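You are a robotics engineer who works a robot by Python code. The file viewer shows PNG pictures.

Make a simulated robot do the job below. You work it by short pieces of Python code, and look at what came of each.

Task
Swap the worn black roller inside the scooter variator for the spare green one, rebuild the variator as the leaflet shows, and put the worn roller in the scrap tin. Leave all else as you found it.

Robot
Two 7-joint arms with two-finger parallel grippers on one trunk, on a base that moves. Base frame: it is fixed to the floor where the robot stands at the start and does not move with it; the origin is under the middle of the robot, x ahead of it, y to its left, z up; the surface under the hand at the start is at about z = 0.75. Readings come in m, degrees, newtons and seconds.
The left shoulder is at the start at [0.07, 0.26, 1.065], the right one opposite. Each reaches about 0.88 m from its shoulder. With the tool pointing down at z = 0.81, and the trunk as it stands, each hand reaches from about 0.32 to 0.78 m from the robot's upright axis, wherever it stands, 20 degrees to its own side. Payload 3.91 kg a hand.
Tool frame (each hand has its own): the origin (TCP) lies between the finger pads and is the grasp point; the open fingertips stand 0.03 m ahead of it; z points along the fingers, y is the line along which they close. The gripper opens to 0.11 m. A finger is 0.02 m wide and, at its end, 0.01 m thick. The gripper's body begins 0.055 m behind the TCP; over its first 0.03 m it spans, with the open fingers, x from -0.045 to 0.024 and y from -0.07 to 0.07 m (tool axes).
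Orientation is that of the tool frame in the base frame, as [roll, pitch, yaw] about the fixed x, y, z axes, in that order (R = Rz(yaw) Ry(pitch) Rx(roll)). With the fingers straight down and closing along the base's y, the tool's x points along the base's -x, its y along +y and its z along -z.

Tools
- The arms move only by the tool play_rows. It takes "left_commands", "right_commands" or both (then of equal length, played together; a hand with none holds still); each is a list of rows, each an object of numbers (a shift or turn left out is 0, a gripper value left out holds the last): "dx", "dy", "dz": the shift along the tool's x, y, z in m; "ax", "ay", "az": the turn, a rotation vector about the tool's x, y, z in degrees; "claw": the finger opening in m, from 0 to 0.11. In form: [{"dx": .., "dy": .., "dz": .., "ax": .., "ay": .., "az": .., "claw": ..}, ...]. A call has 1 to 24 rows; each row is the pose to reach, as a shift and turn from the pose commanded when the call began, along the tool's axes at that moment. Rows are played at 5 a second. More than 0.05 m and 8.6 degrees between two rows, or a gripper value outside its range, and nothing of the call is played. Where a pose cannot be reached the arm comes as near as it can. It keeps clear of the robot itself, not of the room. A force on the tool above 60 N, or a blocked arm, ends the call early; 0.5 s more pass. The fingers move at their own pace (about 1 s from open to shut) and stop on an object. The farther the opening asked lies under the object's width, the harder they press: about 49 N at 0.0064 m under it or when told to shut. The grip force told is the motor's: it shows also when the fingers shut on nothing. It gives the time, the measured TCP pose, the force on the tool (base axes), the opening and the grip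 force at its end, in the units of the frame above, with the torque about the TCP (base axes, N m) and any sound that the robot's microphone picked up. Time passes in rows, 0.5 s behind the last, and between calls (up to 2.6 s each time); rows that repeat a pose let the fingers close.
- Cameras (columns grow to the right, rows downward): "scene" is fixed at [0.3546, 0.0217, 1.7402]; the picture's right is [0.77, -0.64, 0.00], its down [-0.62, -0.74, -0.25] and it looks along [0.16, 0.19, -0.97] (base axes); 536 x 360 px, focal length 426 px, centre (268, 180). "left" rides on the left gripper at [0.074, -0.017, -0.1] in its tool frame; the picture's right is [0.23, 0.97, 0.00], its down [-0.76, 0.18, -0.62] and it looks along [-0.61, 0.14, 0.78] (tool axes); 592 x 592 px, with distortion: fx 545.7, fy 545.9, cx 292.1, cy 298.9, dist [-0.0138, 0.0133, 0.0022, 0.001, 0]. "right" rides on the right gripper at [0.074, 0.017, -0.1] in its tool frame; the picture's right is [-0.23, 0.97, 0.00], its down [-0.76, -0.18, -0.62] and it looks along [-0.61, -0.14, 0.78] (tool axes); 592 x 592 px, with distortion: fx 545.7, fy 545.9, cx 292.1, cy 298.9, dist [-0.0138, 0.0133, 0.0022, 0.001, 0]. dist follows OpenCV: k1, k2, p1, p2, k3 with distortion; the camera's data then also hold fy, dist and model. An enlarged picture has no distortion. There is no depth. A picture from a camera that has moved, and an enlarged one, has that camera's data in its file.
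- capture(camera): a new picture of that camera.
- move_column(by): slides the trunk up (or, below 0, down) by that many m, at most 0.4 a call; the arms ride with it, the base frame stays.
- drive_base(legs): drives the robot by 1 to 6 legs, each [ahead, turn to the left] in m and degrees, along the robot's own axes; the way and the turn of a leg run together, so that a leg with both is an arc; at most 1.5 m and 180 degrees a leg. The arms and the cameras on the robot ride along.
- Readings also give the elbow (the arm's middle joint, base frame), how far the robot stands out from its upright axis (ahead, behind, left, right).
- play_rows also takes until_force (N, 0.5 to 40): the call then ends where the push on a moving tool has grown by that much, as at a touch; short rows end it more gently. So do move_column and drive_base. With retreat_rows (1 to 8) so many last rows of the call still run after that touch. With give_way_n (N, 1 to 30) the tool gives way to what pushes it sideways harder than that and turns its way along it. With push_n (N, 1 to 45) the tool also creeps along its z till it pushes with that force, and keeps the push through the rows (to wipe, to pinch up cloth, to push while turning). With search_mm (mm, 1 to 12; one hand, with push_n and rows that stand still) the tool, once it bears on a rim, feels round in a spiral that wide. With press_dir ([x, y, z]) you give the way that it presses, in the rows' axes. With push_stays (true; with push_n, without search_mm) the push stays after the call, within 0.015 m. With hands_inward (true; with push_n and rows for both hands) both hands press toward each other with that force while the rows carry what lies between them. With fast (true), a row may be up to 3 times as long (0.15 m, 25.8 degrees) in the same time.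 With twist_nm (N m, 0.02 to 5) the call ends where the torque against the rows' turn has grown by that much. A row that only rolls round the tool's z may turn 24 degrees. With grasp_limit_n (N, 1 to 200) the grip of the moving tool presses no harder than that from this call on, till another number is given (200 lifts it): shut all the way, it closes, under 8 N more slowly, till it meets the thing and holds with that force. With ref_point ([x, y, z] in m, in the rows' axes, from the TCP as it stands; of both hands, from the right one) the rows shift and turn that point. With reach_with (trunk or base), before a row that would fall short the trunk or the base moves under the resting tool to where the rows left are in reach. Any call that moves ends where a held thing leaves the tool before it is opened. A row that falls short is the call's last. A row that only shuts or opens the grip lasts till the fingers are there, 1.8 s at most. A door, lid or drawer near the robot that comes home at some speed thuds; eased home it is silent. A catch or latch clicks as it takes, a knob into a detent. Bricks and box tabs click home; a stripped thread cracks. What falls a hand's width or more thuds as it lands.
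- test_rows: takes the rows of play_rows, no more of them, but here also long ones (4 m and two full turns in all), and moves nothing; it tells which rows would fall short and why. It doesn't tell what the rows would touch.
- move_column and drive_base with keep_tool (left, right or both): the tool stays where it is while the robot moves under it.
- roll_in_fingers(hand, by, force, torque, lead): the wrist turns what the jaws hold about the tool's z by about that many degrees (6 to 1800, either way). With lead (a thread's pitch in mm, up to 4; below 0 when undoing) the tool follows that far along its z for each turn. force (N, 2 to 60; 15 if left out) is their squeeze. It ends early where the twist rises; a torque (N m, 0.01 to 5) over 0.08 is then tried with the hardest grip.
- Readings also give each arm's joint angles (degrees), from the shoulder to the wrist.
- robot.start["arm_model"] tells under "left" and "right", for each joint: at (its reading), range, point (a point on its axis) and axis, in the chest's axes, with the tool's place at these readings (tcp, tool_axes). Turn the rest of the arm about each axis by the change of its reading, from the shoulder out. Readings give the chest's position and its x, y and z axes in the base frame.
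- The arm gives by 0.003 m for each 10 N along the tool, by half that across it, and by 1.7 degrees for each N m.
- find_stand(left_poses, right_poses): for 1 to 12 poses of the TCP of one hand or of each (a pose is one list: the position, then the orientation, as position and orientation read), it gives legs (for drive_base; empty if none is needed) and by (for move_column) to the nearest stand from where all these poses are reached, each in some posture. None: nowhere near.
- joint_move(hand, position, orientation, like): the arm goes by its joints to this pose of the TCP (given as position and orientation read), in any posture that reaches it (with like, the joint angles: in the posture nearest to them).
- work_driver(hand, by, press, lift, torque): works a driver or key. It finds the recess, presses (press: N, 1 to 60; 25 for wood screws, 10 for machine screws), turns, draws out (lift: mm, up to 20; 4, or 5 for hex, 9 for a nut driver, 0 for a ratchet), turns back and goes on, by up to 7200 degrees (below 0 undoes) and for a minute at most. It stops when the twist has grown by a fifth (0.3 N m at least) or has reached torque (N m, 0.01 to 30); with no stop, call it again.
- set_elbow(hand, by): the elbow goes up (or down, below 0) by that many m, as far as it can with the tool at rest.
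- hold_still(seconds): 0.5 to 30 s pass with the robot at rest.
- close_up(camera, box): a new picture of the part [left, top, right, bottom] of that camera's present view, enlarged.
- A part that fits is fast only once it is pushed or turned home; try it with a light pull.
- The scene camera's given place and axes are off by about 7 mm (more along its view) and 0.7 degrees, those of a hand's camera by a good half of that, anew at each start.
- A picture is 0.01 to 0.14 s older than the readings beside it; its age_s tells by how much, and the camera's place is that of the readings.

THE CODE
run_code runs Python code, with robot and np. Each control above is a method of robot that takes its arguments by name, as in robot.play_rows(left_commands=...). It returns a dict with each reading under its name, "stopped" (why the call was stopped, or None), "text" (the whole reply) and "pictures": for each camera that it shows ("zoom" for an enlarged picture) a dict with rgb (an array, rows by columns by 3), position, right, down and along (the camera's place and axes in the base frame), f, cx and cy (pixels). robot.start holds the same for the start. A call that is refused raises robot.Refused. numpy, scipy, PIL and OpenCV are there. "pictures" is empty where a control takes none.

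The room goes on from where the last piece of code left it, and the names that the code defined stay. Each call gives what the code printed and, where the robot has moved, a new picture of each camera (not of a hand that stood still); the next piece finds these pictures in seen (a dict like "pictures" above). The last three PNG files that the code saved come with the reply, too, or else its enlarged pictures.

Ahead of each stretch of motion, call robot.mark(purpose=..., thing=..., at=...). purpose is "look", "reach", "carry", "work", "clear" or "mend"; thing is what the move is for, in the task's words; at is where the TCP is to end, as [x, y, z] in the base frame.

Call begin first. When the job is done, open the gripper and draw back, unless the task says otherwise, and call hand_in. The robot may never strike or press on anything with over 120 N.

Request:
begin()

```text
The code runs in /workdir/runs/start0.
t: 0.0
left_position: [0.4536, 0.4309, 0.9844]
left_orientation: [-179.9, 0.0, 179.9]
left_wrist_force: [0.2, 0.0, 0.5]
left_torque: [0.0, -0.02, 0.01]
left_finger_gap: 0.1099
left_grip_force: 0.1
left_joint angles: [-24.9, 139.3, 20.4, 111.3, -58.7, 34.9, 141.4]
left_elbow: [0.2189, 0.5, 1.3196]
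right_position: [0.4557, 0.036, 1.0924]
right_orientation: [179.9, 0.0, -180.0]
right_wrist_force: [0.6, -0.1, -0.9]
right_torque: [-0.03, 0.03, 0.02]
right_finger_gap: 0.1097
right_grip_force: 0.0
right_joint angles: [146.6, -8.3, -118.7, 85.2, -54.8, 58.7, -172.2]
right_elbow: [0.2856, -0.1756, 1.3665]
trunk travel left (down, up): [-0.575, 0.365]
robot x, y, heading: [-0.0008, -0.0002, -0.0]
stands out: [0.506, 0.284, 0.581, 0.324]
chest position: [0.0001, 0.0005, 1.0649]
chest axes: [[1.0, 0.0, -0.0001], [0.0, 1.0, -0.0002], [0.0001, 0.0002, 1.0]]
at 0 s; pictures: scene, right, left
```

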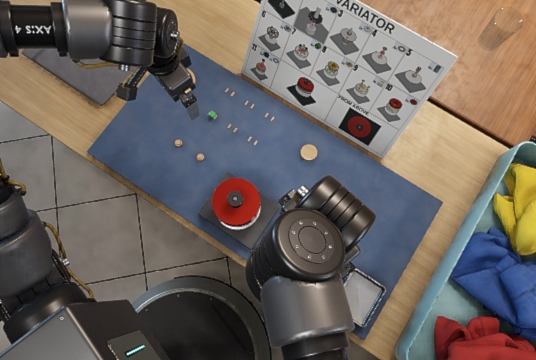

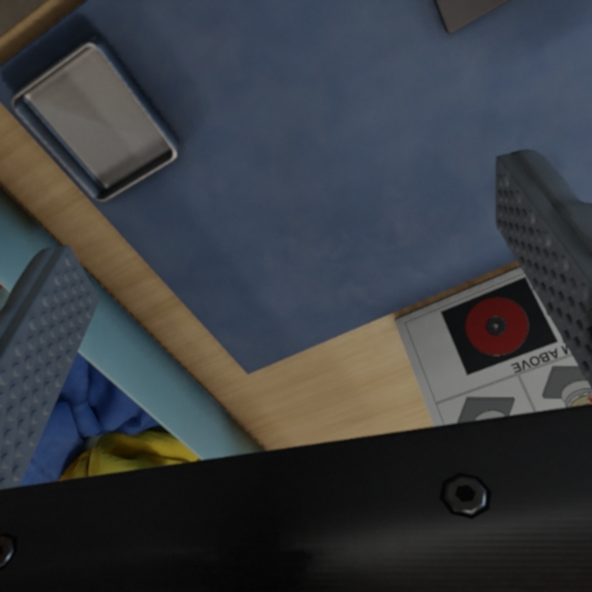

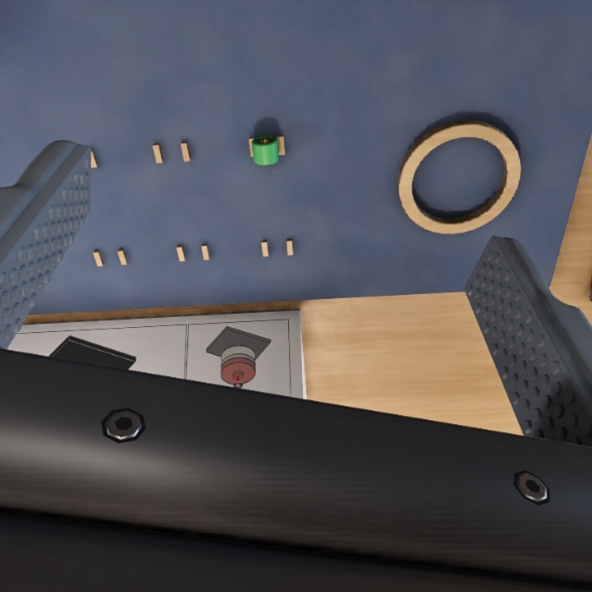

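```python
from PIL import Image
import json
print({k:(v if k not in('pictures','text','arm_model') else '..') for k,v in robot.start.items()})
print(robot.start['arm_model'])
for k,p in robot.start['pictures'].items():
    print(k,{a:b for a,b in p.items() if a!='rgb'})
def zoom(cam,box,name):
    r=robot.close_up(camera=cam,box=box)
    p=r['pictures']['zoom']
    Image.fromarray(p['rgb']).save(name)
    print(name,p['rgb'].shape,{a:b for a,b in p.items() if a!='rgb'})
    return p
z1=zoom('scene',[235,0,465,165],'a.png')
z2=zoom('scene',[190,160,290,260],'b.png')
z3=zoom('scene',[160,70,330,180],'c.png')
```

```text
{'stopped': None, 'text': '..', 't': 0.0, 'left_position': [0.4536, 0.4309, 0.9844], 'left_orientation': [-179.9, 0.0, 179.9], 'left_wrist_force': [0.2, 0.0, 0.5], 'left_torque': [0.0, -0.02, 0.01], 'left_finger_gap': 0.1099, 'left_grip_force': 0.1, 'left_joint angles': [-24.9, 139.3, 20.4, 111.3, -58.7, 34.9, 141.4], 'left_elbow': [0.2189, 0.5, 1.3196], 'right_position': [0.4557, 0.036, 1.0924], 'right_orientation': [179.9, 0.0, -180.0], 'right_wrist_force': [0.6, -0.1, -0.9], 'right_torque': [-0.03, 0.03, 0.02], 'right_finger_gap': 0.1097, 'right_grip_force': 0.0, 'right_joint angles': [146.6, -8.3, -118.7, 85.2, -54.8, 58.7, -172.2], 'right_elbow': [0.2856, -0.1756, 1.3665], 'trunk travel left (down, up)': [-0.575, 0.365], 'robot x, y, heading': [-0.0008, -0.0002, -0.0], 'stands out': [0.506, 0.284, 0.581, 0.324], 'chest position': [0.0001, 0.0005, 1.0649], 'chest axes': [[1.0, 0.0, -0.0001], [0.0, 1.0, -0.0002], [0.0001, 0.0002, 1.0]], 'pictures': '..', 'arm_model': '..'}
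{'left': {'at': [-24.89, 139.3, 20.36, 111.34, -58.71, 34.89, 141.43], 'range': [[-66.0, 170.0], [-23.0, 147.0], [-147.0, 147.0], [2.0, 144.0], [-84.0, 84.0], [-115.0, 115.0], [-172.0, 172.0]], 'point': [[0.0698, 0.1876, 0.0001], [0.0698, 0.2599, 0.0001], [0.106, 0.3339, 0.0782], [0.2199, 0.4984, 0.2546], [0.4173, 0.4022, 0.1735], [0.452, 0.4299, 0.1099], [0.452, 0.4299, 0.0549]], 'axis': [[0.0, -1.0, -0.0002], [0.9072, 0.0001, -0.4207], [-0.3189, -0.6519, -0.6879], [0.0584, 0.7109, -0.7008], [-0.6413, -0.5113, -0.5721], [-0.6234, 0.7819, 0.0], [-0.0001, -0.0001, 1.0]], 'slides': [False, False, False, False, False, False, False], 'tcp': [0.452, 0.4299, -0.0801], 'tool_axes': [[-1.0, 0.0, -0.0001], [0.0, 1.0, 0.0001], [0.0001, 0.0001, -1.0]]}, 'right': {'at': [146.61, -8.27, -118.74, 85.21, -54.82, 58.67, -172.19], 'range': [[-66.0, 170.0], [-23.0, 147.0], [-147.0, 147.0], [2.0, 144.0], [-84.0, 84.0], [-115.0, 115.0], [-172.0, 172.0]], 'point': [[0.0698, -0.188, 0.0], [0.0698, -0.2604, 0.0], [0.1317, -0.2441, 0.0938], [0.2862, -0.1791, 0.3012], [0.3895, 0.0265, 0.2583], [0.4552, 0.0356, 0.218], [0.4552, 0.0356, 0.163]], 'axis': [[0.0, -1.0, -0.0002], [0.835, 0.0001, -0.5503], [0.5446, 0.1436, 0.8263], [-0.7702, 0.4757, 0.4249], [0.5149, 0.0706, 0.8543], [-0.136, 0.9907, 0.0001], [0.0002, 0.0001, -1.0]], 'slides': [False, False, False, False, False, False, False], 'tcp': [0.4552, 0.0356, 0.028], 'tool_axes': [[-1.0, -0.0002, -0.0002], [-0.0002, 1.0, 0.0001], [0.0002, 0.0001, -1.0]]}}
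scene {'position': array([0.3546, 0.0217, 1.7402]), 'right': array([ 0.7676, -0.6409,  0.    ]), 'down': array([-0.621 , -0.7438, -0.247 ]), 'along': array([ 0.1583,  0.1896, -0.969 ]), 'f': 425.7, 'cx': 268.0, 'cy': 180.0, 'age_s': 0.094}
right {'position': array([0.3823, 0.0535, 1.1938]), 'right': array([ 2.264e-01,  9.740e-01, -9.000e-04]), 'down': array([ 0.7622, -0.1766,  0.6228]), 'along': array([ 0.6065, -0.1417, -0.7824]), 'f': 545.7, 'cx': 292.1, 'cy': 298.9, 'fy': 545.9, 'dist': array([-0.0138,  0.0133,  0.0022,  0.001 ,  0.    ]), 'model': 'radial', 'age_s': 0.109}
left {'position': array([0.3787, 0.4139, 1.0849]), 'right': array([-2.265e-01,  9.740e-01,  6.000e-04]), 'down': array([0.7619, 0.1768, 0.6231]), 'along': array([ 0.6067,  0.1417, -0.7821]), 'f': 545.7, 'cx': 292.1, 'cy': 298.9, 'fy': 545.9, 'dist': array([-0.0138,  0.0133,  0.0022,  0.001 ,  0.    ]), 'model': 'radial', 'age_s': 0.085}
a.png (360, 536, 3) {'position': array([0.3546, 0.0217, 1.7402]), 'right': array([ 0.7676, -0.6409,  0.    ]), 'down': array([-0.621 , -0.7438, -0.247 ]), 'along': array([ 0.1583,  0.1896, -0.969 ]), 'f': 928.8, 'cx': 89.1, 'cy': 392.7, 'age_s': 0.094}
b.png (360, 536, 3) {'position': array([0.3546, 0.0217, 1.7402]), 'right': array([ 0.7676, -0.6409,  0.    ]), 'down': array([-0.621 , -0.7438, -0.247 ]), 'along': array([ 0.1583,  0.1896, -0.969 ]), 'f': 1532.5, 'cx': 368.8, 'cy': 72.0, 'age_s': 0.094}
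c.png (360, 536, 3) {'position': array([0.3546, 0.0217, 1.7402]), 'right': array([ 0.7676, -0.6409,  0.    ]), 'down': array([-0.621 , -0.7438, -0.247 ]), 'along': array([ 0.1583,  0.1896, -0.969 ]), 'f': 1342.2, 'cx': 340.5, 'cy': 353.4, 'age_s': 0.094}
at 0 s; pictures: a.png, b.png, c.png
```

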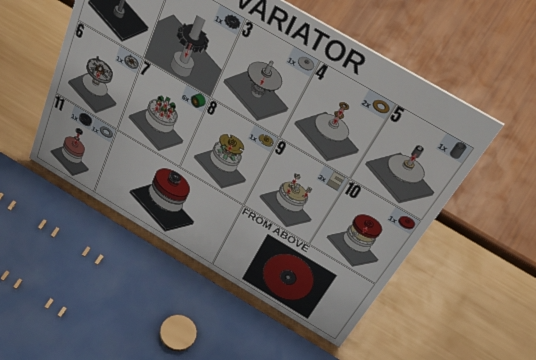

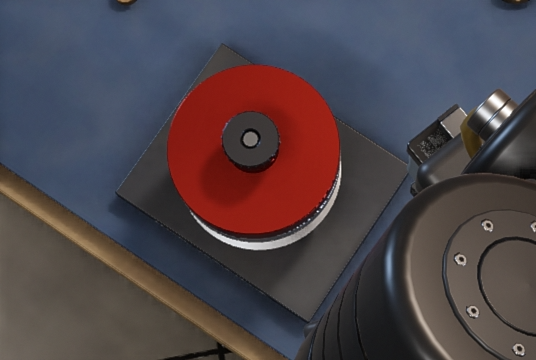

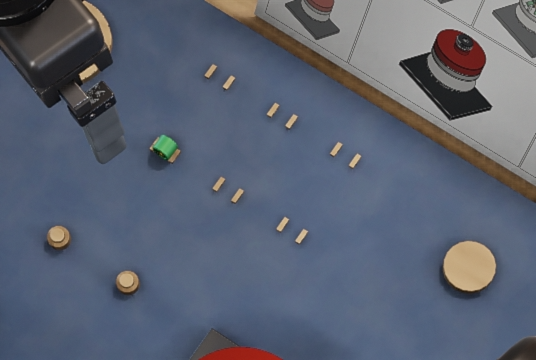

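```python
def zs(cam,boxes,name,scale=1.6,cols=2):
    ims=[]
    for b in boxes:
        p=robot.close_up(camera=cam,box=b)['pictures']['zoom']
        im=Image.fromarray(p['rgb']); im=im.resize((int(im.width*scale),int(im.height*scale)),Image.LANCZOS); ims.append(im)
    w,h=ims[0].size
    rows=(len(ims)+cols-1)//cols
    o=Image.new('RGB',(w*cols,h*rows))
    for i,im in enumerate(ims): o.paste(im,((i%cols)*w,(i//cols)*h))
    o.save(name)
def bx(c,w=80): 
    h=w*360/536
    x=min(max(c[0]-w/2,0),536-w); y=min(max(c[1]-h/2,0),360-h)
    return [x,y,x+w,y+h]
zs('scene',[bx((290,10)),bx((345,35)),bx((385,55)),bx((420,75))],'a.png')
zs('scene',[bx((275,35)),bx((305,55)),bx((335,72)),bx((365,88))],'b.png')
zs('scene',[bx((395,107)),bx((262,68)),bx((303,90)),bx((360,125))],'c.png')
```

```text
at 0 s; pictures: a.png, b.png, c.png
```

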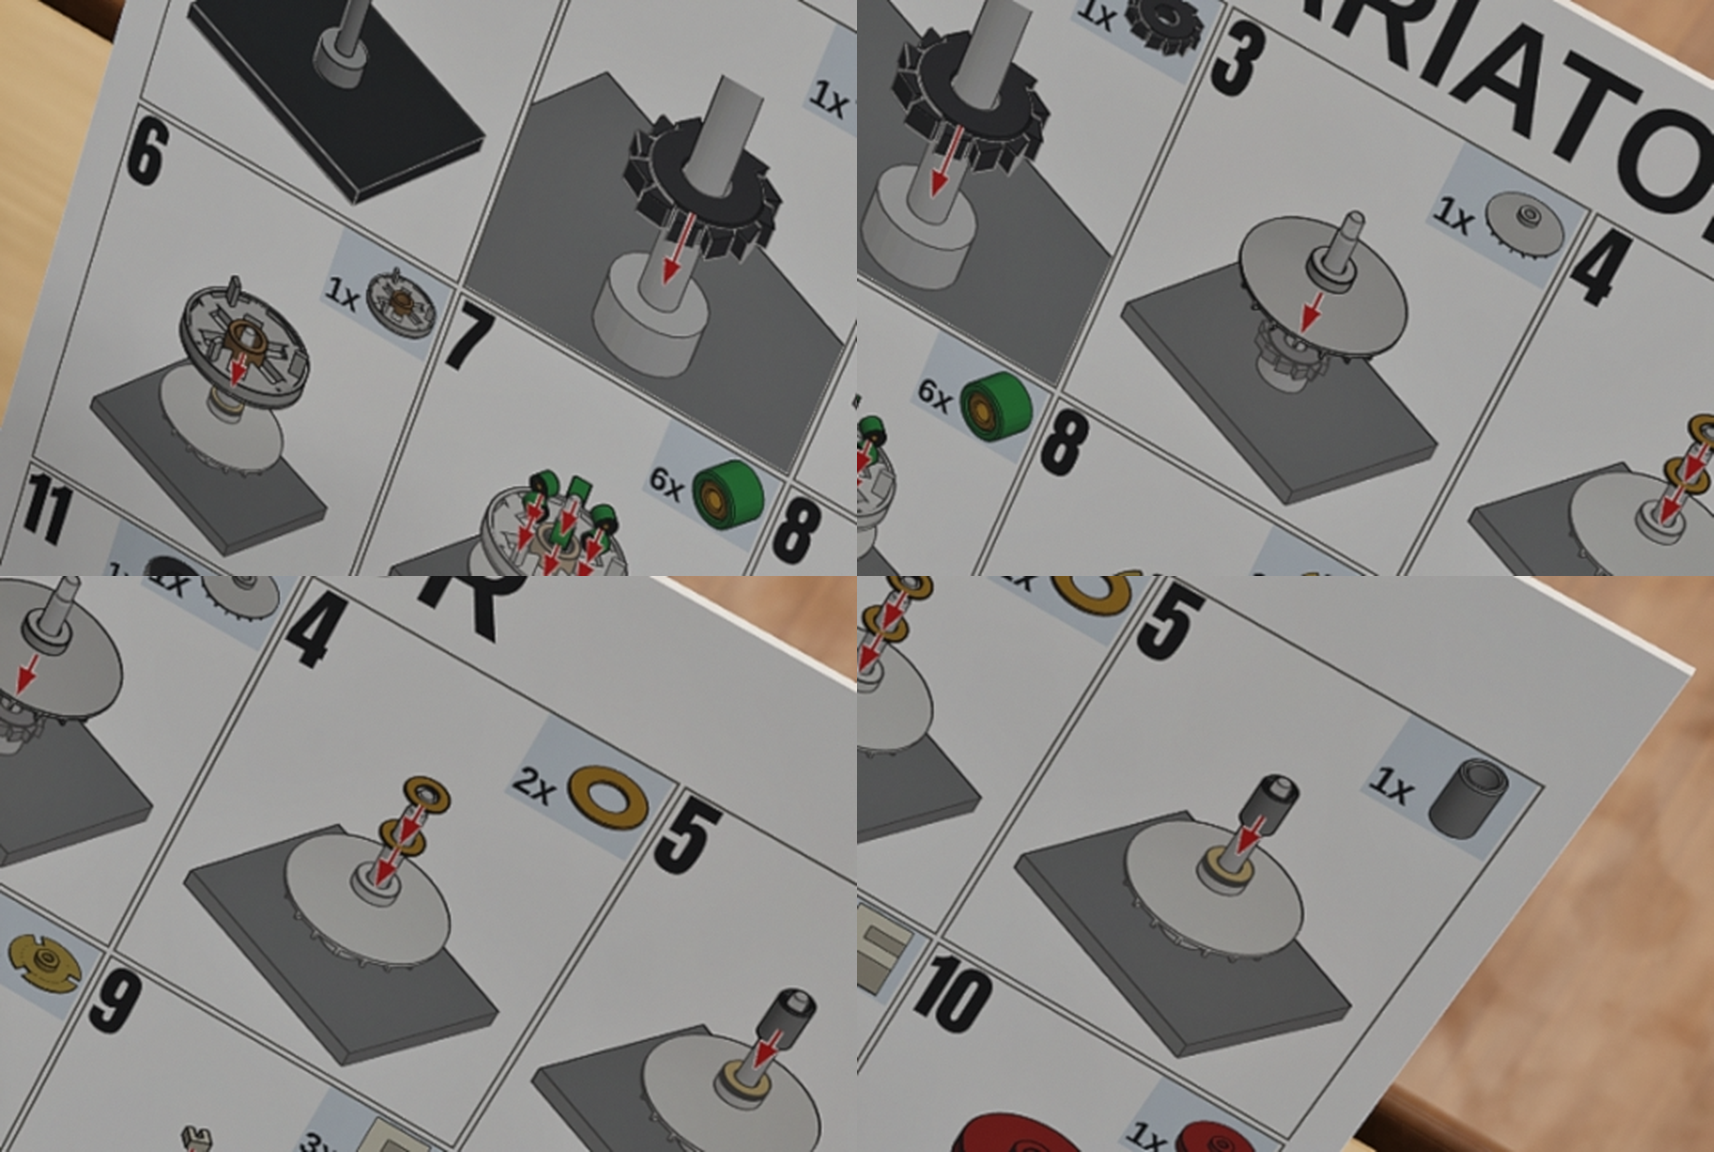

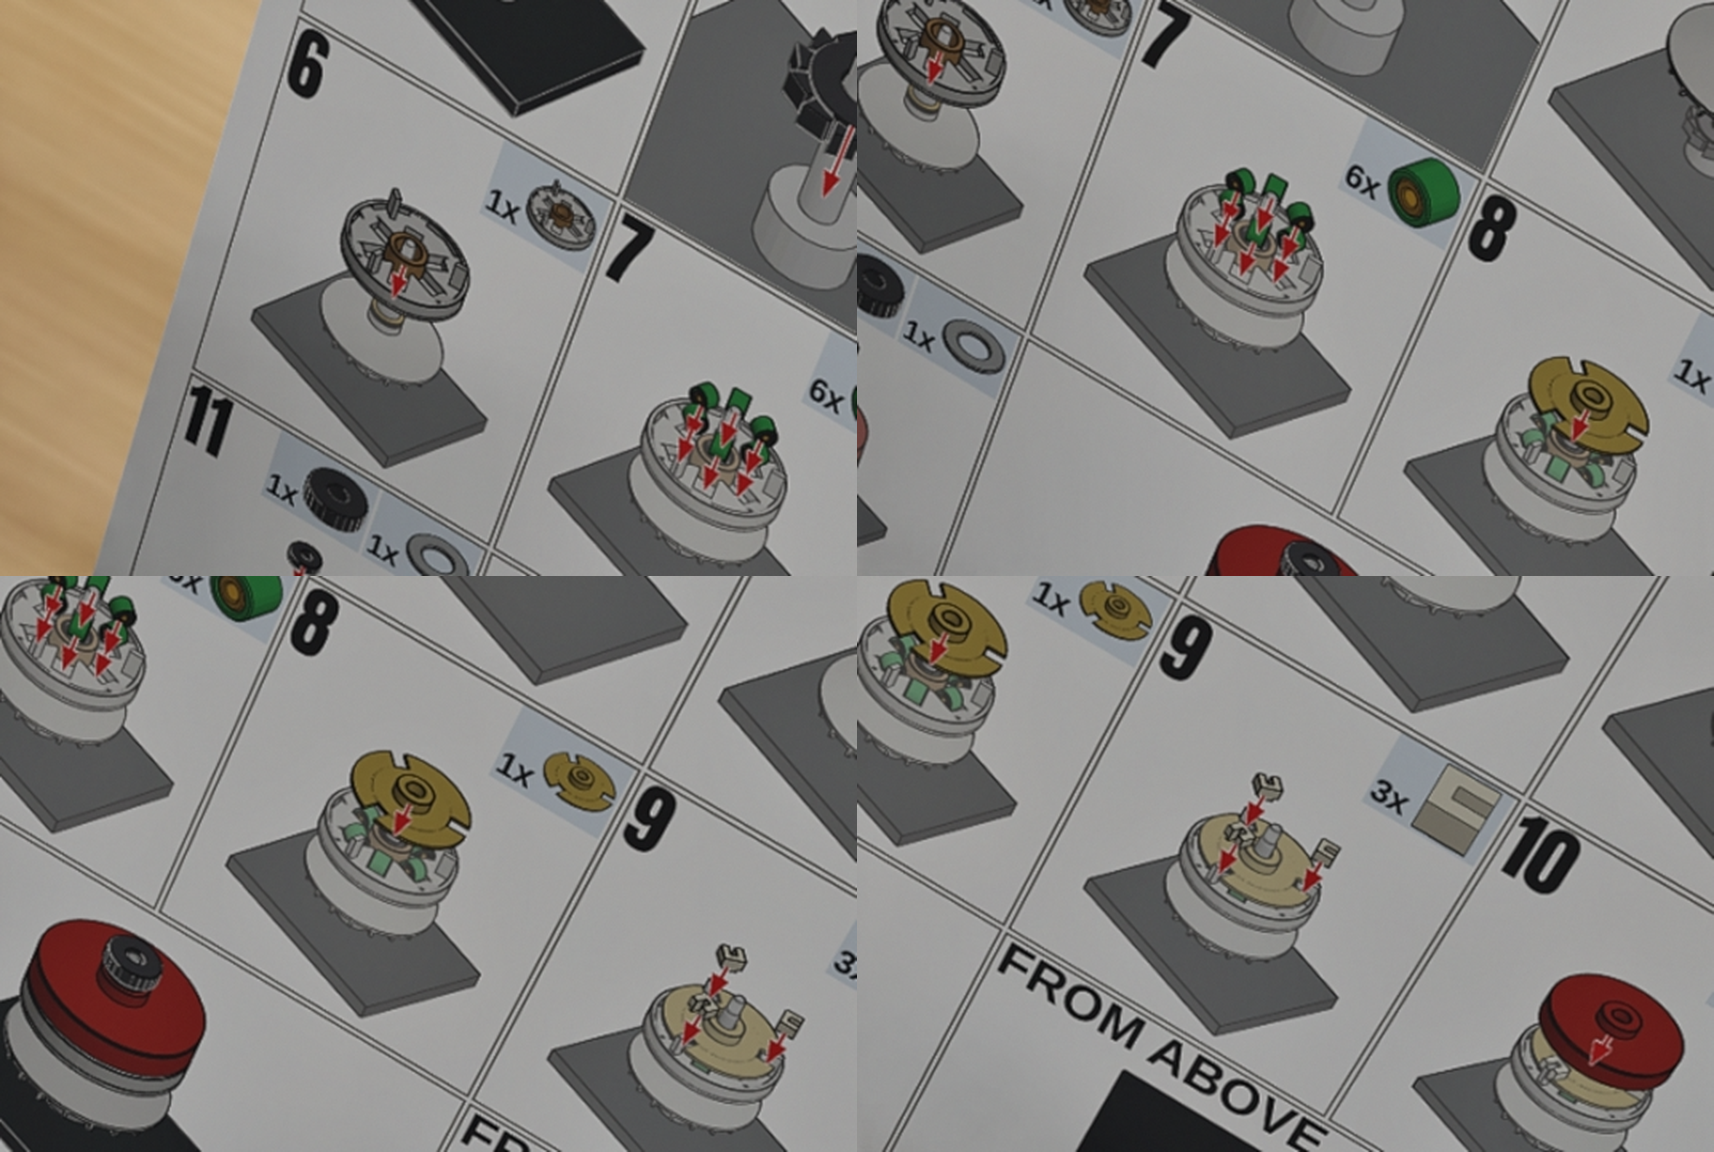

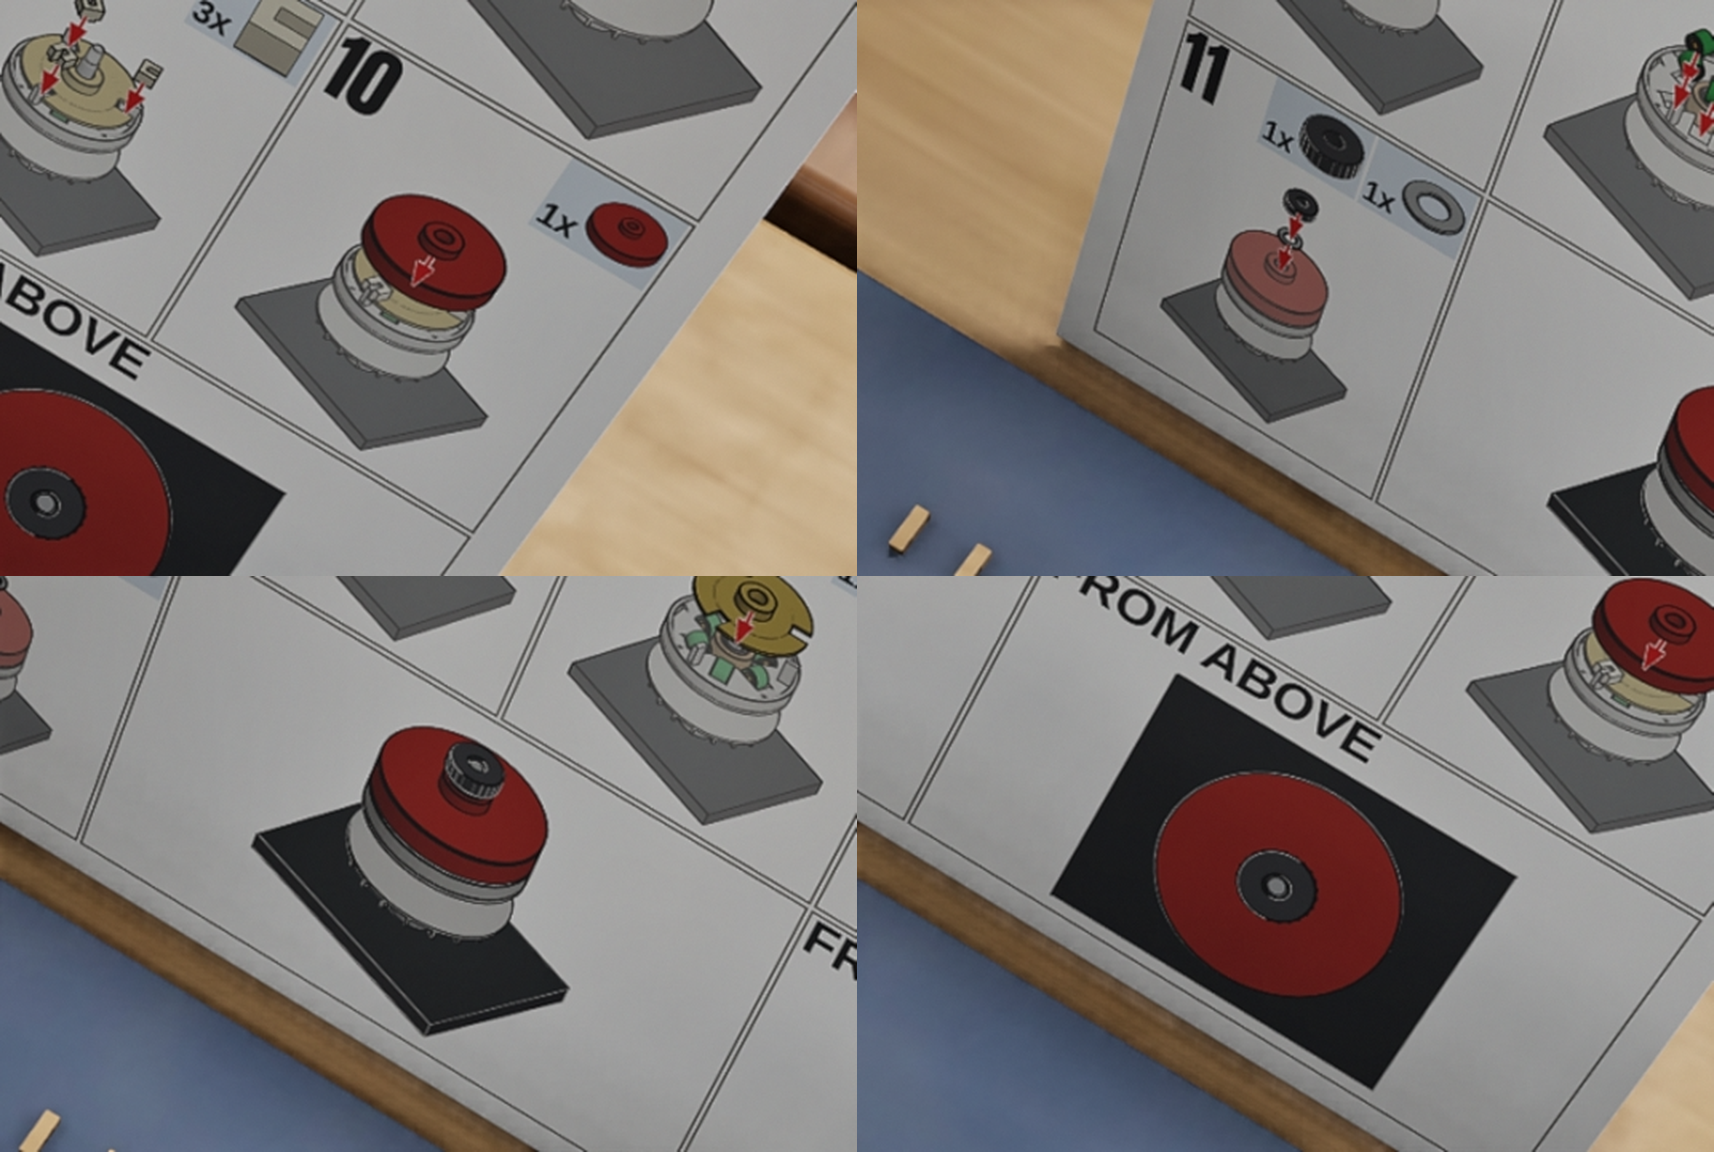

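```python
import cv2
from scipy.spatial.transform import Rotation as Rot
def ray(p,u,v):
    if 'dist' in p and p.get('dist') is not None:
        K=np.array([[p['f'],0,p['cx']],[0,p.get('fy',p['f']),p['cy']],[0,0,1]])
        x,y=cv2.undistortPoints(np.array([[[u,v]]],float),K,np.array(p['dist']))[0,0]
    else:
        x=(u-p['cx'])/p['f']; y=(v-p['cy'])/p.get('fy',p['f'])
    d=x*np.array(p['right'])+y*np.array(p['down'])+np.array(p['along'])
    return np.array(p['position']),d/np.linalg.norm(d)
def onz(p,u,v,z):
    o,d=ray(p,u,v); return o+d*(z-o[2])/d[2]
def proj(p,X):
    X=np.atleast_2d(X)-np.array(p['position'])
    c=np.stack([X@p['right'],X@p['down'],X@p['along']],1)
    if 'dist' in p and p.get('dist') is not None:
        K=np.array([[p['f'],0,p['cx']],[0,p.get('fy',p['f']),p['cy']],[0,0,1]])
        return cv2.projectPoints(c,np.zeros(3),np.zeros(3),K,np.array(p['dist']))[0][:,0]
    return np.stack([p['f']*c[:,0]/c[:,2]+p['cx'],p.get('fy',p['f'])*c[:,1]/c[:,2]+p['cy']],1)
def tri(rs):
    A=np.zeros((3,3));b=np.zeros(3)
    for o,d in rs:
        M=np.eye(3)-np.outer(d,d);A+=M;b+=M@o
    X=np.linalg.solve(A,b)
    return X,[float(np.linalg.norm(np.cross(X-o,d))) for o,d in rs]
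np.set_printoptions(precision=4,suppress=True)
S0=robot.start['pictures']['scene'];L0=robot.start['pictures']['left'];R0=robot.start['pictures']['right']
print('green',tri([ray(S0,212.5,116),ray(L0,265,151)]))
print('rail',tri([ray(z3,210,71),ray(L0,290,247)]),tri([ray(z3,229,82),ray(L0,265,248)]))
print('rail',tri([ray(z3,272,110),ray(L0,205,252)]),tri([ray(z3,355,160),ray(L0,98,258)]))
print('mat corner',tri([ray(S0,443,203),ray(R0,248,373)]))
for n,u,v in [('peg1',58,236),('peg2',127,281),('disc',469,266)]:
    print(n,onz(z3,u,v,0.76))
for z in (0.8,0.85,0.88): print('shaft',onz(z2,250,138,z))
for u,v in [(222,44),(409,165),(308,320),(116,193)]: print('base',onz(z2,u,v,0.765))
print('ring',onz(L0,460,177,0.76))
print('tin',onz(R0,95,120,0.77))
zs('scene',[bx((236,205),89)],'a.png',scale=2.5,cols=1)
zs('scene',[bx((190,148),60)],'b.png',scale=2,cols=1)
zs('left',[[215,100,315,200],[385,100,535,250]],'c.png',scale=1.3,cols=2)
```

```text
green (array([0.5159, 0.4277, 0.7618]), [0.0026179544554943003, 0.0026179544554941004])
rail (array([0.5847, 0.4597, 0.7593]), [0.0013079320053027686, 0.0013079320053026968]) (array([0.5906, 0.443 , 0.7579]), [0.0010937817710493644, 0.0010937817710493971])
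rail (array([0.6014, 0.4016, 0.7605]), [0.0015249718031579858, 0.0015249718031582014]) (array([0.6248, 0.3272, 0.7593]), [0.0013048398375723306, 0.0013048398375722881])
mat corner (array([ 0.7797, -0.0877,  0.7925]), [0.0007194679169738624, 0.0007194679169738022])
peg1 [0.4074 0.4247 0.76  ]
peg2 [0.4261 0.3619 0.76  ]
disc [0.6346 0.2034 0.76  ]
shaft [0.4238 0.2206 0.8   ]
shaft [0.4201 0.21   0.85  ]
shaft [0.4179 0.2037 0.88  ]
base [0.4518 0.2892 0.765 ]
base [0.4941 0.1482 0.765 ]
base [0.381  0.1132 0.765 ]
base [0.3375 0.2551 0.765 ]
ring [0.5078 0.5557 0.76  ]
tin [ 0.4994 -0.1341  0.77  ]
at 0 s; pictures: a.png, b.png, c.png
```

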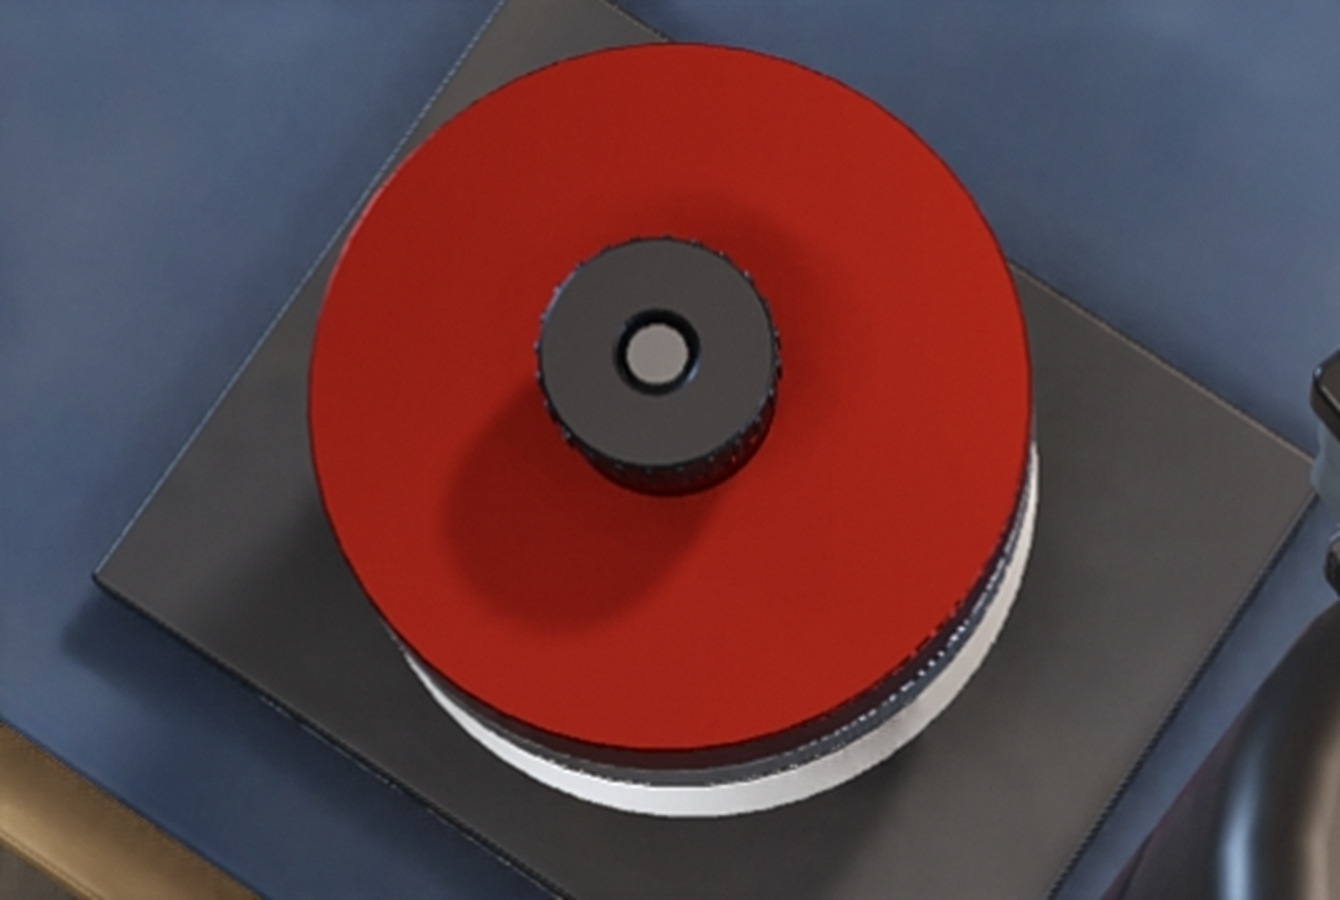

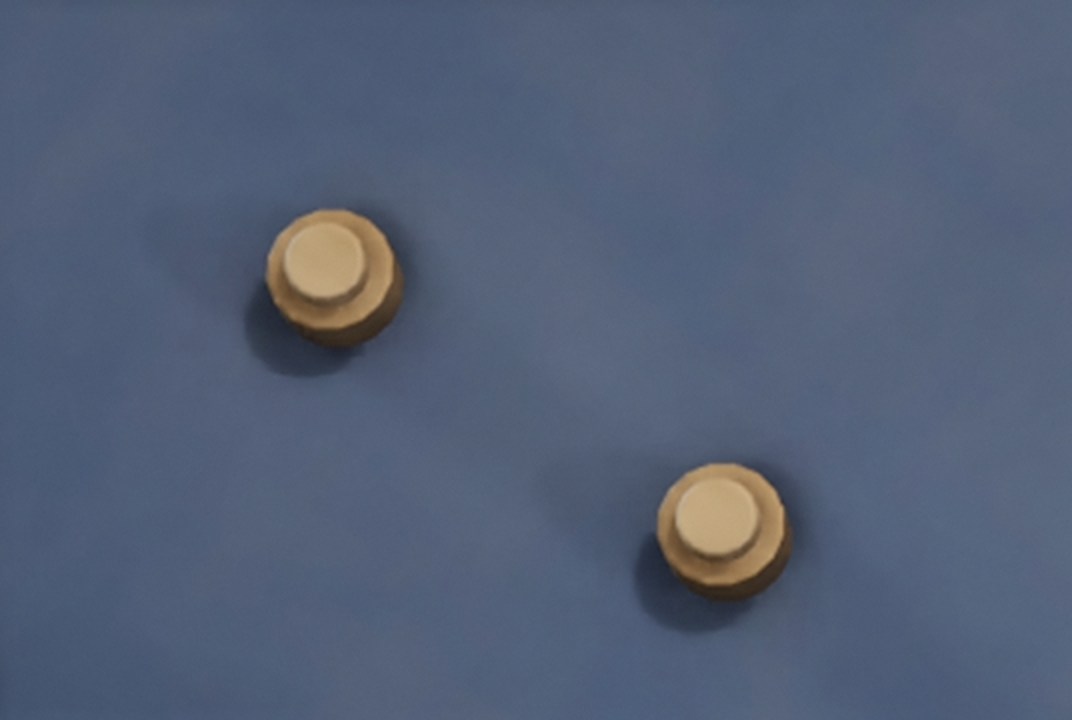

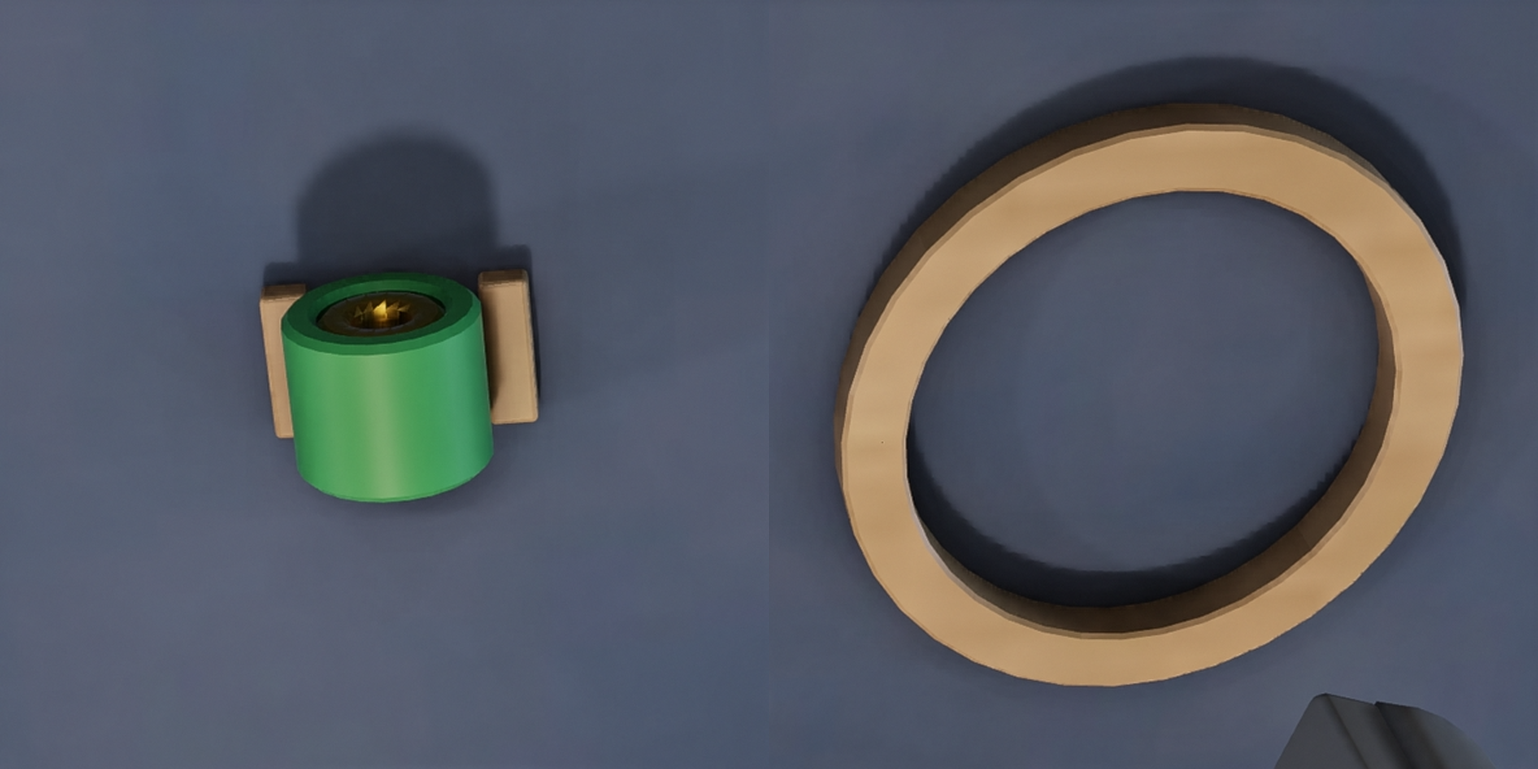

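```python
import pickle,os
RD=np.diag([-1.,1,-1])
def Rd(yaw,tx=0,ty=0):
    return Rot.from_euler('z',yaw,degrees=True).as_matrix()@RD@Rot.from_rotvec([tx,ty,0],degrees=True).as_matrix()
def RofE(e): return Rot.from_euler('xyz',e,degrees=True).as_matrix()
def EofR(R): return Rot.from_matrix(R).as_euler('xyz',degrees=True)
def yawof(R): return np.degrees(np.arctan2(-R[1,0],-R[0,0]))
last=dict(robot.start)
cmd={h:[np.array(last[h+'_position']),RofE(last[h+'_orientation'])] for h in('left','right')}
claw={'left':0.11,'right':0.11}
def meas(h,r=None):
    r=r or last
    return np.array(r[h+'_position']),RofE(r[h+'_orientation'])
def sync(h): cmd[h]=list(meas(h))
def rep(r,h='left'):
    p,R=meas(h,r)
    print('t',r['t'],'stop',r['stopped'],'| p',p,'yaw %.1f'%yawof(R),'z',R[:,2],'F',r[h+'_wrist_force'],'T',r[h+'_torque'],'gap',r[h+'_finger_gap'],'gf',r[h+'_grip_force'],'q',r[h+'_joint angles'])
    ex=[l for l in r['text'].split('\n') if not l.startswith(('left_','right_','t:','trunk','robot x','stands','chest'))]
    if ex: print('   ',ex)
def torows(h,poses):
    p0,R0=cmd[h]; rows=[]
    for p,R,c in poses:
        d=R0.T@(np.array(p)-p0); a=Rot.from_matrix(R0.T@R).as_rotvec(degrees=True)
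        row=dict(dx=d[0],dy=d[1],dz=d[2],ax=a[0],ay=a[1],az=a[2])
        if c is not None: row['claw']=c
        rows.append({k:float(v) for k,v in row.items()})
    return rows
def path(h,wps,v=0.035,w=7.0,c=None,blend=0.02,n=None,cspan=(0,1)):
    # wps: list of (p,R); rounded corners, eased ends
    P=[cmd[h][0]]+[np.array(a[0],float) for a in wps]; Rs=[cmd[h][1]]+[a[1] for a in wps]
    pts=[];rots=[];cost=[]
    for i in range(len(P)-1):
        rv=Rot.from_matrix(Rs[i].T@Rs[i+1]).as_rotvec()
        m=max(2,int(max(np.linalg.norm(P[i+1]-P[i])/v,np.degrees(np.linalg.norm(rv))/w)*50))
        for s in np.arange(m)/m:
            pts.append(P[i]+s*(P[i+1]-P[i])); rots.append(Rot.from_matrix(Rs[0].T@Rs[i]@Rot.from_rotvec(rv*s).as_matrix()).as_rotvec())
    pts.append(P[-1]);rots.append(Rot.from_matrix(Rs[0].T@Rs[-1]).as_rotvec())
    A=np.hstack([pts,rots]); N=len(A); k=int(blend/v*50)
    B=np.array([A[i-min(k,i,N-1-i):i+min(k,i,N-1-i)+1].mean(0) for i in range(N)])
    L=(N-1)/50
    if n is None: n=min(24,int(np.ceil(L))+2)
    # trapezoid speed
    ts=(np.arange(n)+0.5); sp=np.minimum(1,np.minimum(ts,n-ts)/min(2.0,n/2)); s=np.cumsum(sp)/sp.sum()
    out=[]
    for j,si in enumerate(s):
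        x=si*(N-1); i=min(int(x),N-2); b=B[i]+(x-i)*(B[i+1]-B[i])
        cc=None
        if c is not None:
            f=np.clip(((j+1)/n-cspan[0])/(cspan[1]-cspan[0]),0,1); cc=claw[h]+(c-claw[h])*f if f>0 else None
        out.append((b[:3],Rs[0]@Rot.from_rotvec(b[3:]).as_matrix(),cc))
    return out
def play(h,poses,quiet=False,**kw):
    global last
    r=robot.play_rows(**{h+'_commands':torows(h,poses)},**kw); last=r
    for p,R,c in poses:
        if c is not None: claw[h]=c
    if r['stopped'] or 'push_n' in kw or 'give_way_n' in kw: sync(h)
    else:
        cmd[h]=[np.array(poses[-1][0]),poses[-1][1]]
        e=np.linalg.norm(meas(h)[0]-cmd[h][0])
        if e>0.0012: print('   pos err',meas(h)[0]-cmd[h][0])
    if not quiet: rep(r,h)
    return r
def test(h,poses):
    print(robot.test_rows(**{h+'_commands':torows(h,poses)})['text'])
PICS={}
def snap(name,cam='left',box=None,save=None,scale=1):
    r=robot.capture(camera=cam) if box is None else robot.close_up(camera=cam,box=[float(b) for b in box])
    p=dict(r['pictures'][cam if box is None else 'zoom']); p['cam']=cam
    if cam!='scene':
        p['tp'],p['tR']=meas(cam); p['gap']=last[cam+'_finger_gap']
    PICS[name]=p
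    if save:
        im=Image.fromarray(p['rgb'])
        if scale!=1: im=im.resize((int(im.width*scale),int(im.height*scale)),Image.LANCZOS)
        im.save(save)
    return p
def campred(tp,tR,cam='left'):
    P0=robot.start['pictures'][cam]; p0,R0_=meas(cam,robot.start)
    q=dict(P0); q.pop('rgb')
    q['position']=tp+tR@R0_.T@(P0['position']-p0)
    for k in('right','down','along'): q[k]=tR@R0_.T@P0[k]
    return q
p0,R0_=meas('left',robot.start); print(R0_.T@(L0['position']-p0))
X=np.array([[0.417,0.202,0.885],[0.417,0.202,0.765],[0.426,0.362,0.77],[0.407,0.425,0.77],[0.635,0.203,0.76]])
for tp,yw in [((0.41,0.31,0.98),-40),((0.41,0.29,0.98),-50),((0.417,0.202,0.95),-60),((0.417,0.202,0.95),0)]:
    print(tp,yw,proj(campred(np.array(tp),Rd(yw)),X).round().tolist())
test('left',[((0.41,0.31,0.98),Rd(-40),None),((0.417,0.202,0.95),Rd(-60),None),((0.417,0.202,0.90),Rd(-60),None),((0.417,0.202,0.90),Rd(-120),None)])
test('left',[((0.41,0.31,0.98),Rd(0),None),((0.417,0.202,0.95),Rd(0),None),((0.417,0.202,0.90),Rd(0),None),((0.417,0.202,0.90),Rd(60),None)])
# keep enlarged start views for later measuring
for nm,b in dict(L0a=[215,100,315,200],L0b=[385,100,535,250],L0c=[80,130,220,270],L0d=[220,210,320,310],L0f1=[0,130,148,278],L0f2=[444,220,592,368]).items(): snap(nm,'left',b)
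snap('L0'); snap('S0','scene'); snap('S0v','scene',bx((236,205),130)); snap('S0p','scene',bx((190,148),89)); snap('S0r','scene',bx((240,118),110));
Image.fromarray(np.hstack([PICS['L0f1']['rgb'],PICS['L0f2']['rgb']])).save('a.png')
```

```text
[ 0.0749 -0.0173 -0.1005]
(0.41, 0.31, 0.98) -40 [[75.0, 256.0], [136.0, 144.0], [393.0, 31.0], [504.0, -73.0], [298.0, 365.0]]
(0.41, 0.29, 0.98) -50 [[138.0, 262.0], [182.0, 150.0], [425.0, -15.0], [532.0, -152.0], [371.0, 350.0]]
(0.417, 0.202, 0.95) -60 [[290.0, 167.0], [290.0, 63.0], [610.0, -254.0], [821.0, -601.0], [527.0, 292.0]]
(0.417, 0.202, 0.95) 0 [[290.0, 167.0], [290.0, 63.0], [573.0, 153.0], [698.0, 146.0], [226.0, 360.0]]
left hand would fall short: row 2, 3, 4 (row 2: joint 2, 5 at its end (1 is at the shoulder); short by 0.004 m and 1.0 degrees; another posture of the arm reaches the last pose; with reach_with the robot looks for a place from which the rows are in reach)
left hand would fall short: row 2, 3, 4 (row 2: joint 5, 7 at its end (1 is at the shoulder); short by 0.088 m and 0.0 degrees; another posture of the arm reaches the last pose; with reach_with the robot looks for a place from which the rows are in reach)
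at 0 s; pictures: scene, a.png
```

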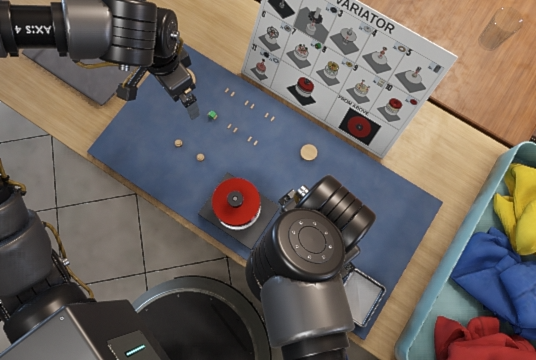

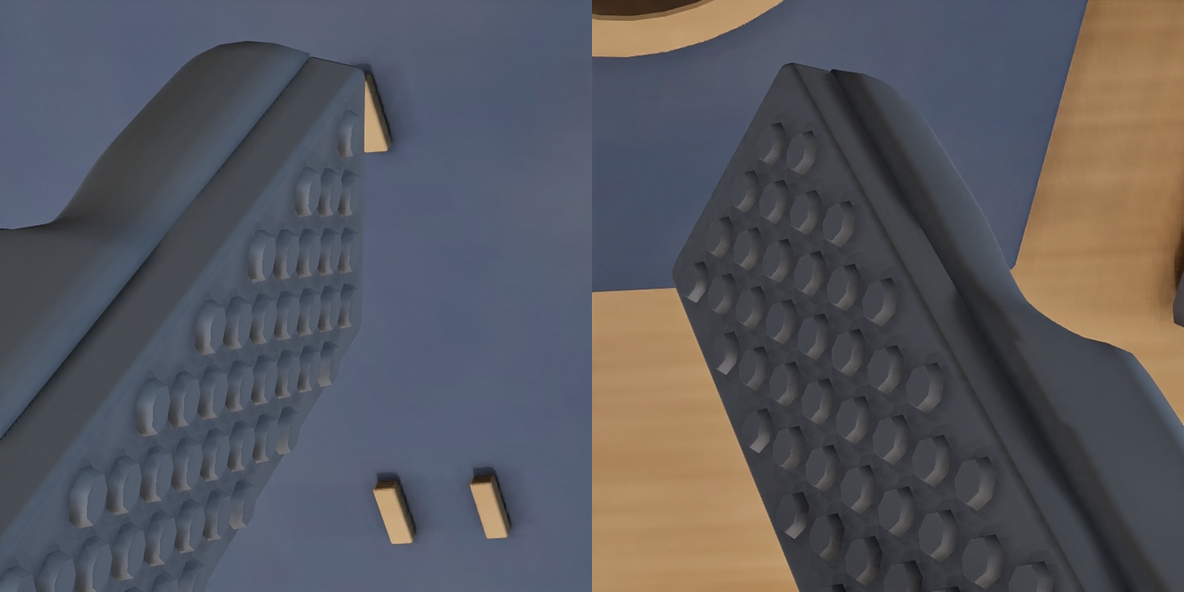

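```python
from scipy.optimize import least_squares
AM=robot.start['arm_model']
def fk(h,q,full=False):
    m=AM[h]; R=np.eye(3); t=np.zeros(3); pts=[]
    for i in range(7):
        a=np.array(m['axis'][i]); p=np.array(m['point'][i]); pts.append(R@p+t)
        Ri=Rot.from_rotvec(a/np.linalg.norm(a)*np.radians(q[i]-m['at'][i])).as_matrix()
        t=t+R@(p-Ri@p); R=R@Ri
    T=np.array(m['tool_axes']).T
    if full: return R@np.array(m['tcp'])+t,R@T,np.array(pts)
    return R@np.array(m['tcp'])+t,R@T
def ik(h,p,R,q0,chest=(0,0,1.065),wm=0.002):
    rg=np.array(AM[h]['range']); p=np.array(p)-chest
    mid=rg.mean(1); half=(rg[:,1]-rg[:,0])/2
    def f(q):
        a,B=fk(h,q)
        return np.r_[(a-p)*10,Rot.from_matrix(R.T@B).as_rotvec()*3,wm*((q-mid)/half)**4*5,(q-q0)*1e-5]
    s=least_squares(f,np.clip(q0,rg[:,0]+.1,rg[:,1]-.1),bounds=(rg[:,0],rg[:,1]),x_scale=50)
    a,B=fk(h,s.x)
    return s.x,np.linalg.norm(a-p),np.min(np.minimum(s.x-rg[:,0],rg[:,1]-s.x)[:6])
qL=np.array(AM['left']['at']); qR=np.array(AM['right']['at'])
for cz in (1.065,1.15,1.25,1.35):
  for nm,p in dict(var=(0.417,0.202,0.90),var_hi=(0.417,0.202,0.97),peg=(0.426,0.362,0.80),green=(0.516,0.428,0.785),disc=(0.635,0.203,0.80),ring=(0.508,0.556,0.8)).items():
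    q,e,m=ik('left',p,Rd(-30),qL,chest=(0,0,cz)); print(cz,nm,q.round(),round(e,4),round(m))
print('right')
for cz in (1.065,1.2):
  for nm,p in dict(var=(0.417,0.202,0.90),peg=(0.426,0.362,0.80),tin=(0.5,-0.134,0.82)).items():
    q,e,m=ik('right',p,Rd(60),qR,chest=(0,0,cz)); print(cz,nm,q.round(),round(e,4),round(m))
```

```text
1.065 var [-66. 147.  80. 130. -79.  17. 157.] 0.0025 0
1.065 var_hi [-59. 147.  85. 127. -84.  28. 154.] 0.0013 0
1.065 peg [-54. 135.  33. 124. -52.   5. 129.] 0.0 12
1.065 green [-60. 138.  30.  99. -49.  16. 111.] 0.0 6
1.065 disc [-66. 147.  52.  98. -52.  14. 125.] 0.0838 0
1.065 ring [-54. 131.  17.  86. -47.  25.  93.] 0.0 12
1.15 var [-66. 147.  60. 130. -62.   5. 153.] 0.0186 0
1.15 var_hi [-66. 147.  76. 130. -76.  15. 157.] 0.0041 0
1.15 peg [-66. 140.  27. 119. -40.  -4. 126.] 0.0 0
1.15 green [-66. 147.  12.  97. -24.  13. 118.] 0.0066 0
1.15 disc [-66. 147.  41. 101. -39.  10. 127.] 0.1201 0
1.15 ring [-66. 135.  12.  83. -31.  23.  98.] 0.0 0
1.25 var [-66. 147.  39. 129. -42.  -5. 144.] 0.0602 0
1.25 var_hi [-66. 147.  53. 130. -56.   1. 151.] 0.0283 0
1.25 peg [-66. 147.   7. 117. -16.  -6. 123.] 0.0678 0
1.25 green [-66. 147.   4. 102. -13.   6. 119.] 0.0905 0
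1.25 disc [-66. 147.  30. 104. -27.   5. 126.] 0.1824 0
1.25 ring [-66. 137.  -1.  91. -13.  13. 105.] 0.0723 0
1.35 var [-66. 147.  24. 127. -26.  -9. 135.] 0.1273 0
1.35 var_hi [-66. 147.  34. 128. -36.  -7. 141.] 0.0779 0
1.35 peg [-66. 147.   1. 117.  -9.  -6. 121.] 0.1624 0
1.35 green [-66. 146.  -0. 105.  -8.   2. 118.] 0.1838 0
1.35 disc [-66. 147.  23. 107. -19.   2. 125.] 0.2586 0
1.35 ring [-66. 131.  -0.  96. -12.   6. 101.] 0.159 0
right
1.065 var [ 146.  -23. -132.   97.    1.   39. -172.] 0.0819 0
1.065 peg [ 128.  -23. -123.   93.  -15.   24. -172.] 0.1786 0
1.065 tin [ 107.   -0. -112.  144.  -84.  -18. -172.] 0.1253 0
1.2 var [ 124.  -23. -120.  110.  -34.    6. -172.] 0.1159 0
1.2 peg [ 109.  -23. -122.   97.  -31.    3. -172.] 0.2112 0
1.2 tin [  93.   -5. -129.  137.  -84.  -37. -172.] 0.1314 0
at 0 s; pictures: none, as the robot has not moved
```

```python
rng=np.random.default_rng(0)
def allik(h,p,R,cz=1.065,n=25):
    rg=np.array(AM[h]['range']); out=[]
    for i in range(n):
        q0=rng.uniform(rg[:,0],rg[:,1])
        q,e,m=ik(h,p,R,q0,chest=(0,0,cz))
        if e<0.001 and np.linalg.norm(Rot.from_matrix(R.T@fk(h,q)[1]).as_rotvec())<0.01 and not any(np.abs(q-o[0]).max()<15 for o in out): out.append((q,m))
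    return out
for cz in (1.065,1.2):
  for nm,p in dict(var=(0.417,0.202,0.90),green=(0.516,0.428,0.785),disc=(0.635,0.203,0.80)).items():
    for q,m in allik('left',p,Rd(0),cz,n=14): print(cz,nm,q.round(),round(m),'elbow',fk('left',q,True)[2][3]+[0,0,cz])
```

```text
1.065 var [ 137.   20. -138.  130.  -43.   18. -172.] 9 elbow [0.3318 0.3722 1.316 ]
1.065 green [  95.  -13.  101.   95.   79.    4. -172.] 5 elbow [0.4449 0.2077 1.0929]
1.065 green [118.   1. 144. 101.  33.  19. 172.] 3 elbow [0.4146 0.2869 1.2218]
1.065 green [ 107.   51. -123.   96.  -70.    9.  133.] 14 elbow [0.3205 0.5386 1.1258]
1.065 green [-60. 137.  31.  99. -50.  16. 140.] 6 elbow [0.3325 0.5064 1.1851]
1.065 disc [ 102.   14. -120.   68.  -69.   21.  144.] 15 elbow [0.438  0.3279 1.1286]
1.2 green [  82.   50. -109.   85.  -65.   -3.  125.] 19 elbow [0.332  0.5306 1.1535]
1.2 disc [  40.   -2.  -10.   68.   16. -108.   -6.] 7 elbow [0.3343 0.2378 0.9285]
1.2 disc [  87.  -23.  122.   57.   61.   15. -129.] 0 elbow [0.4279 0.138  1.1672]
1.2 disc [  84.   12. -112.   54.  -67.    9.  134.] 17 elbow [0.4425 0.3125 1.1498]
1.2 disc [  72.  -23.   73.   42.   84.  -19. -105.] 0 elbow [0.4147 0.1394 1.0966]
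at 0 s; pictures: none, as the robot has not moved
```

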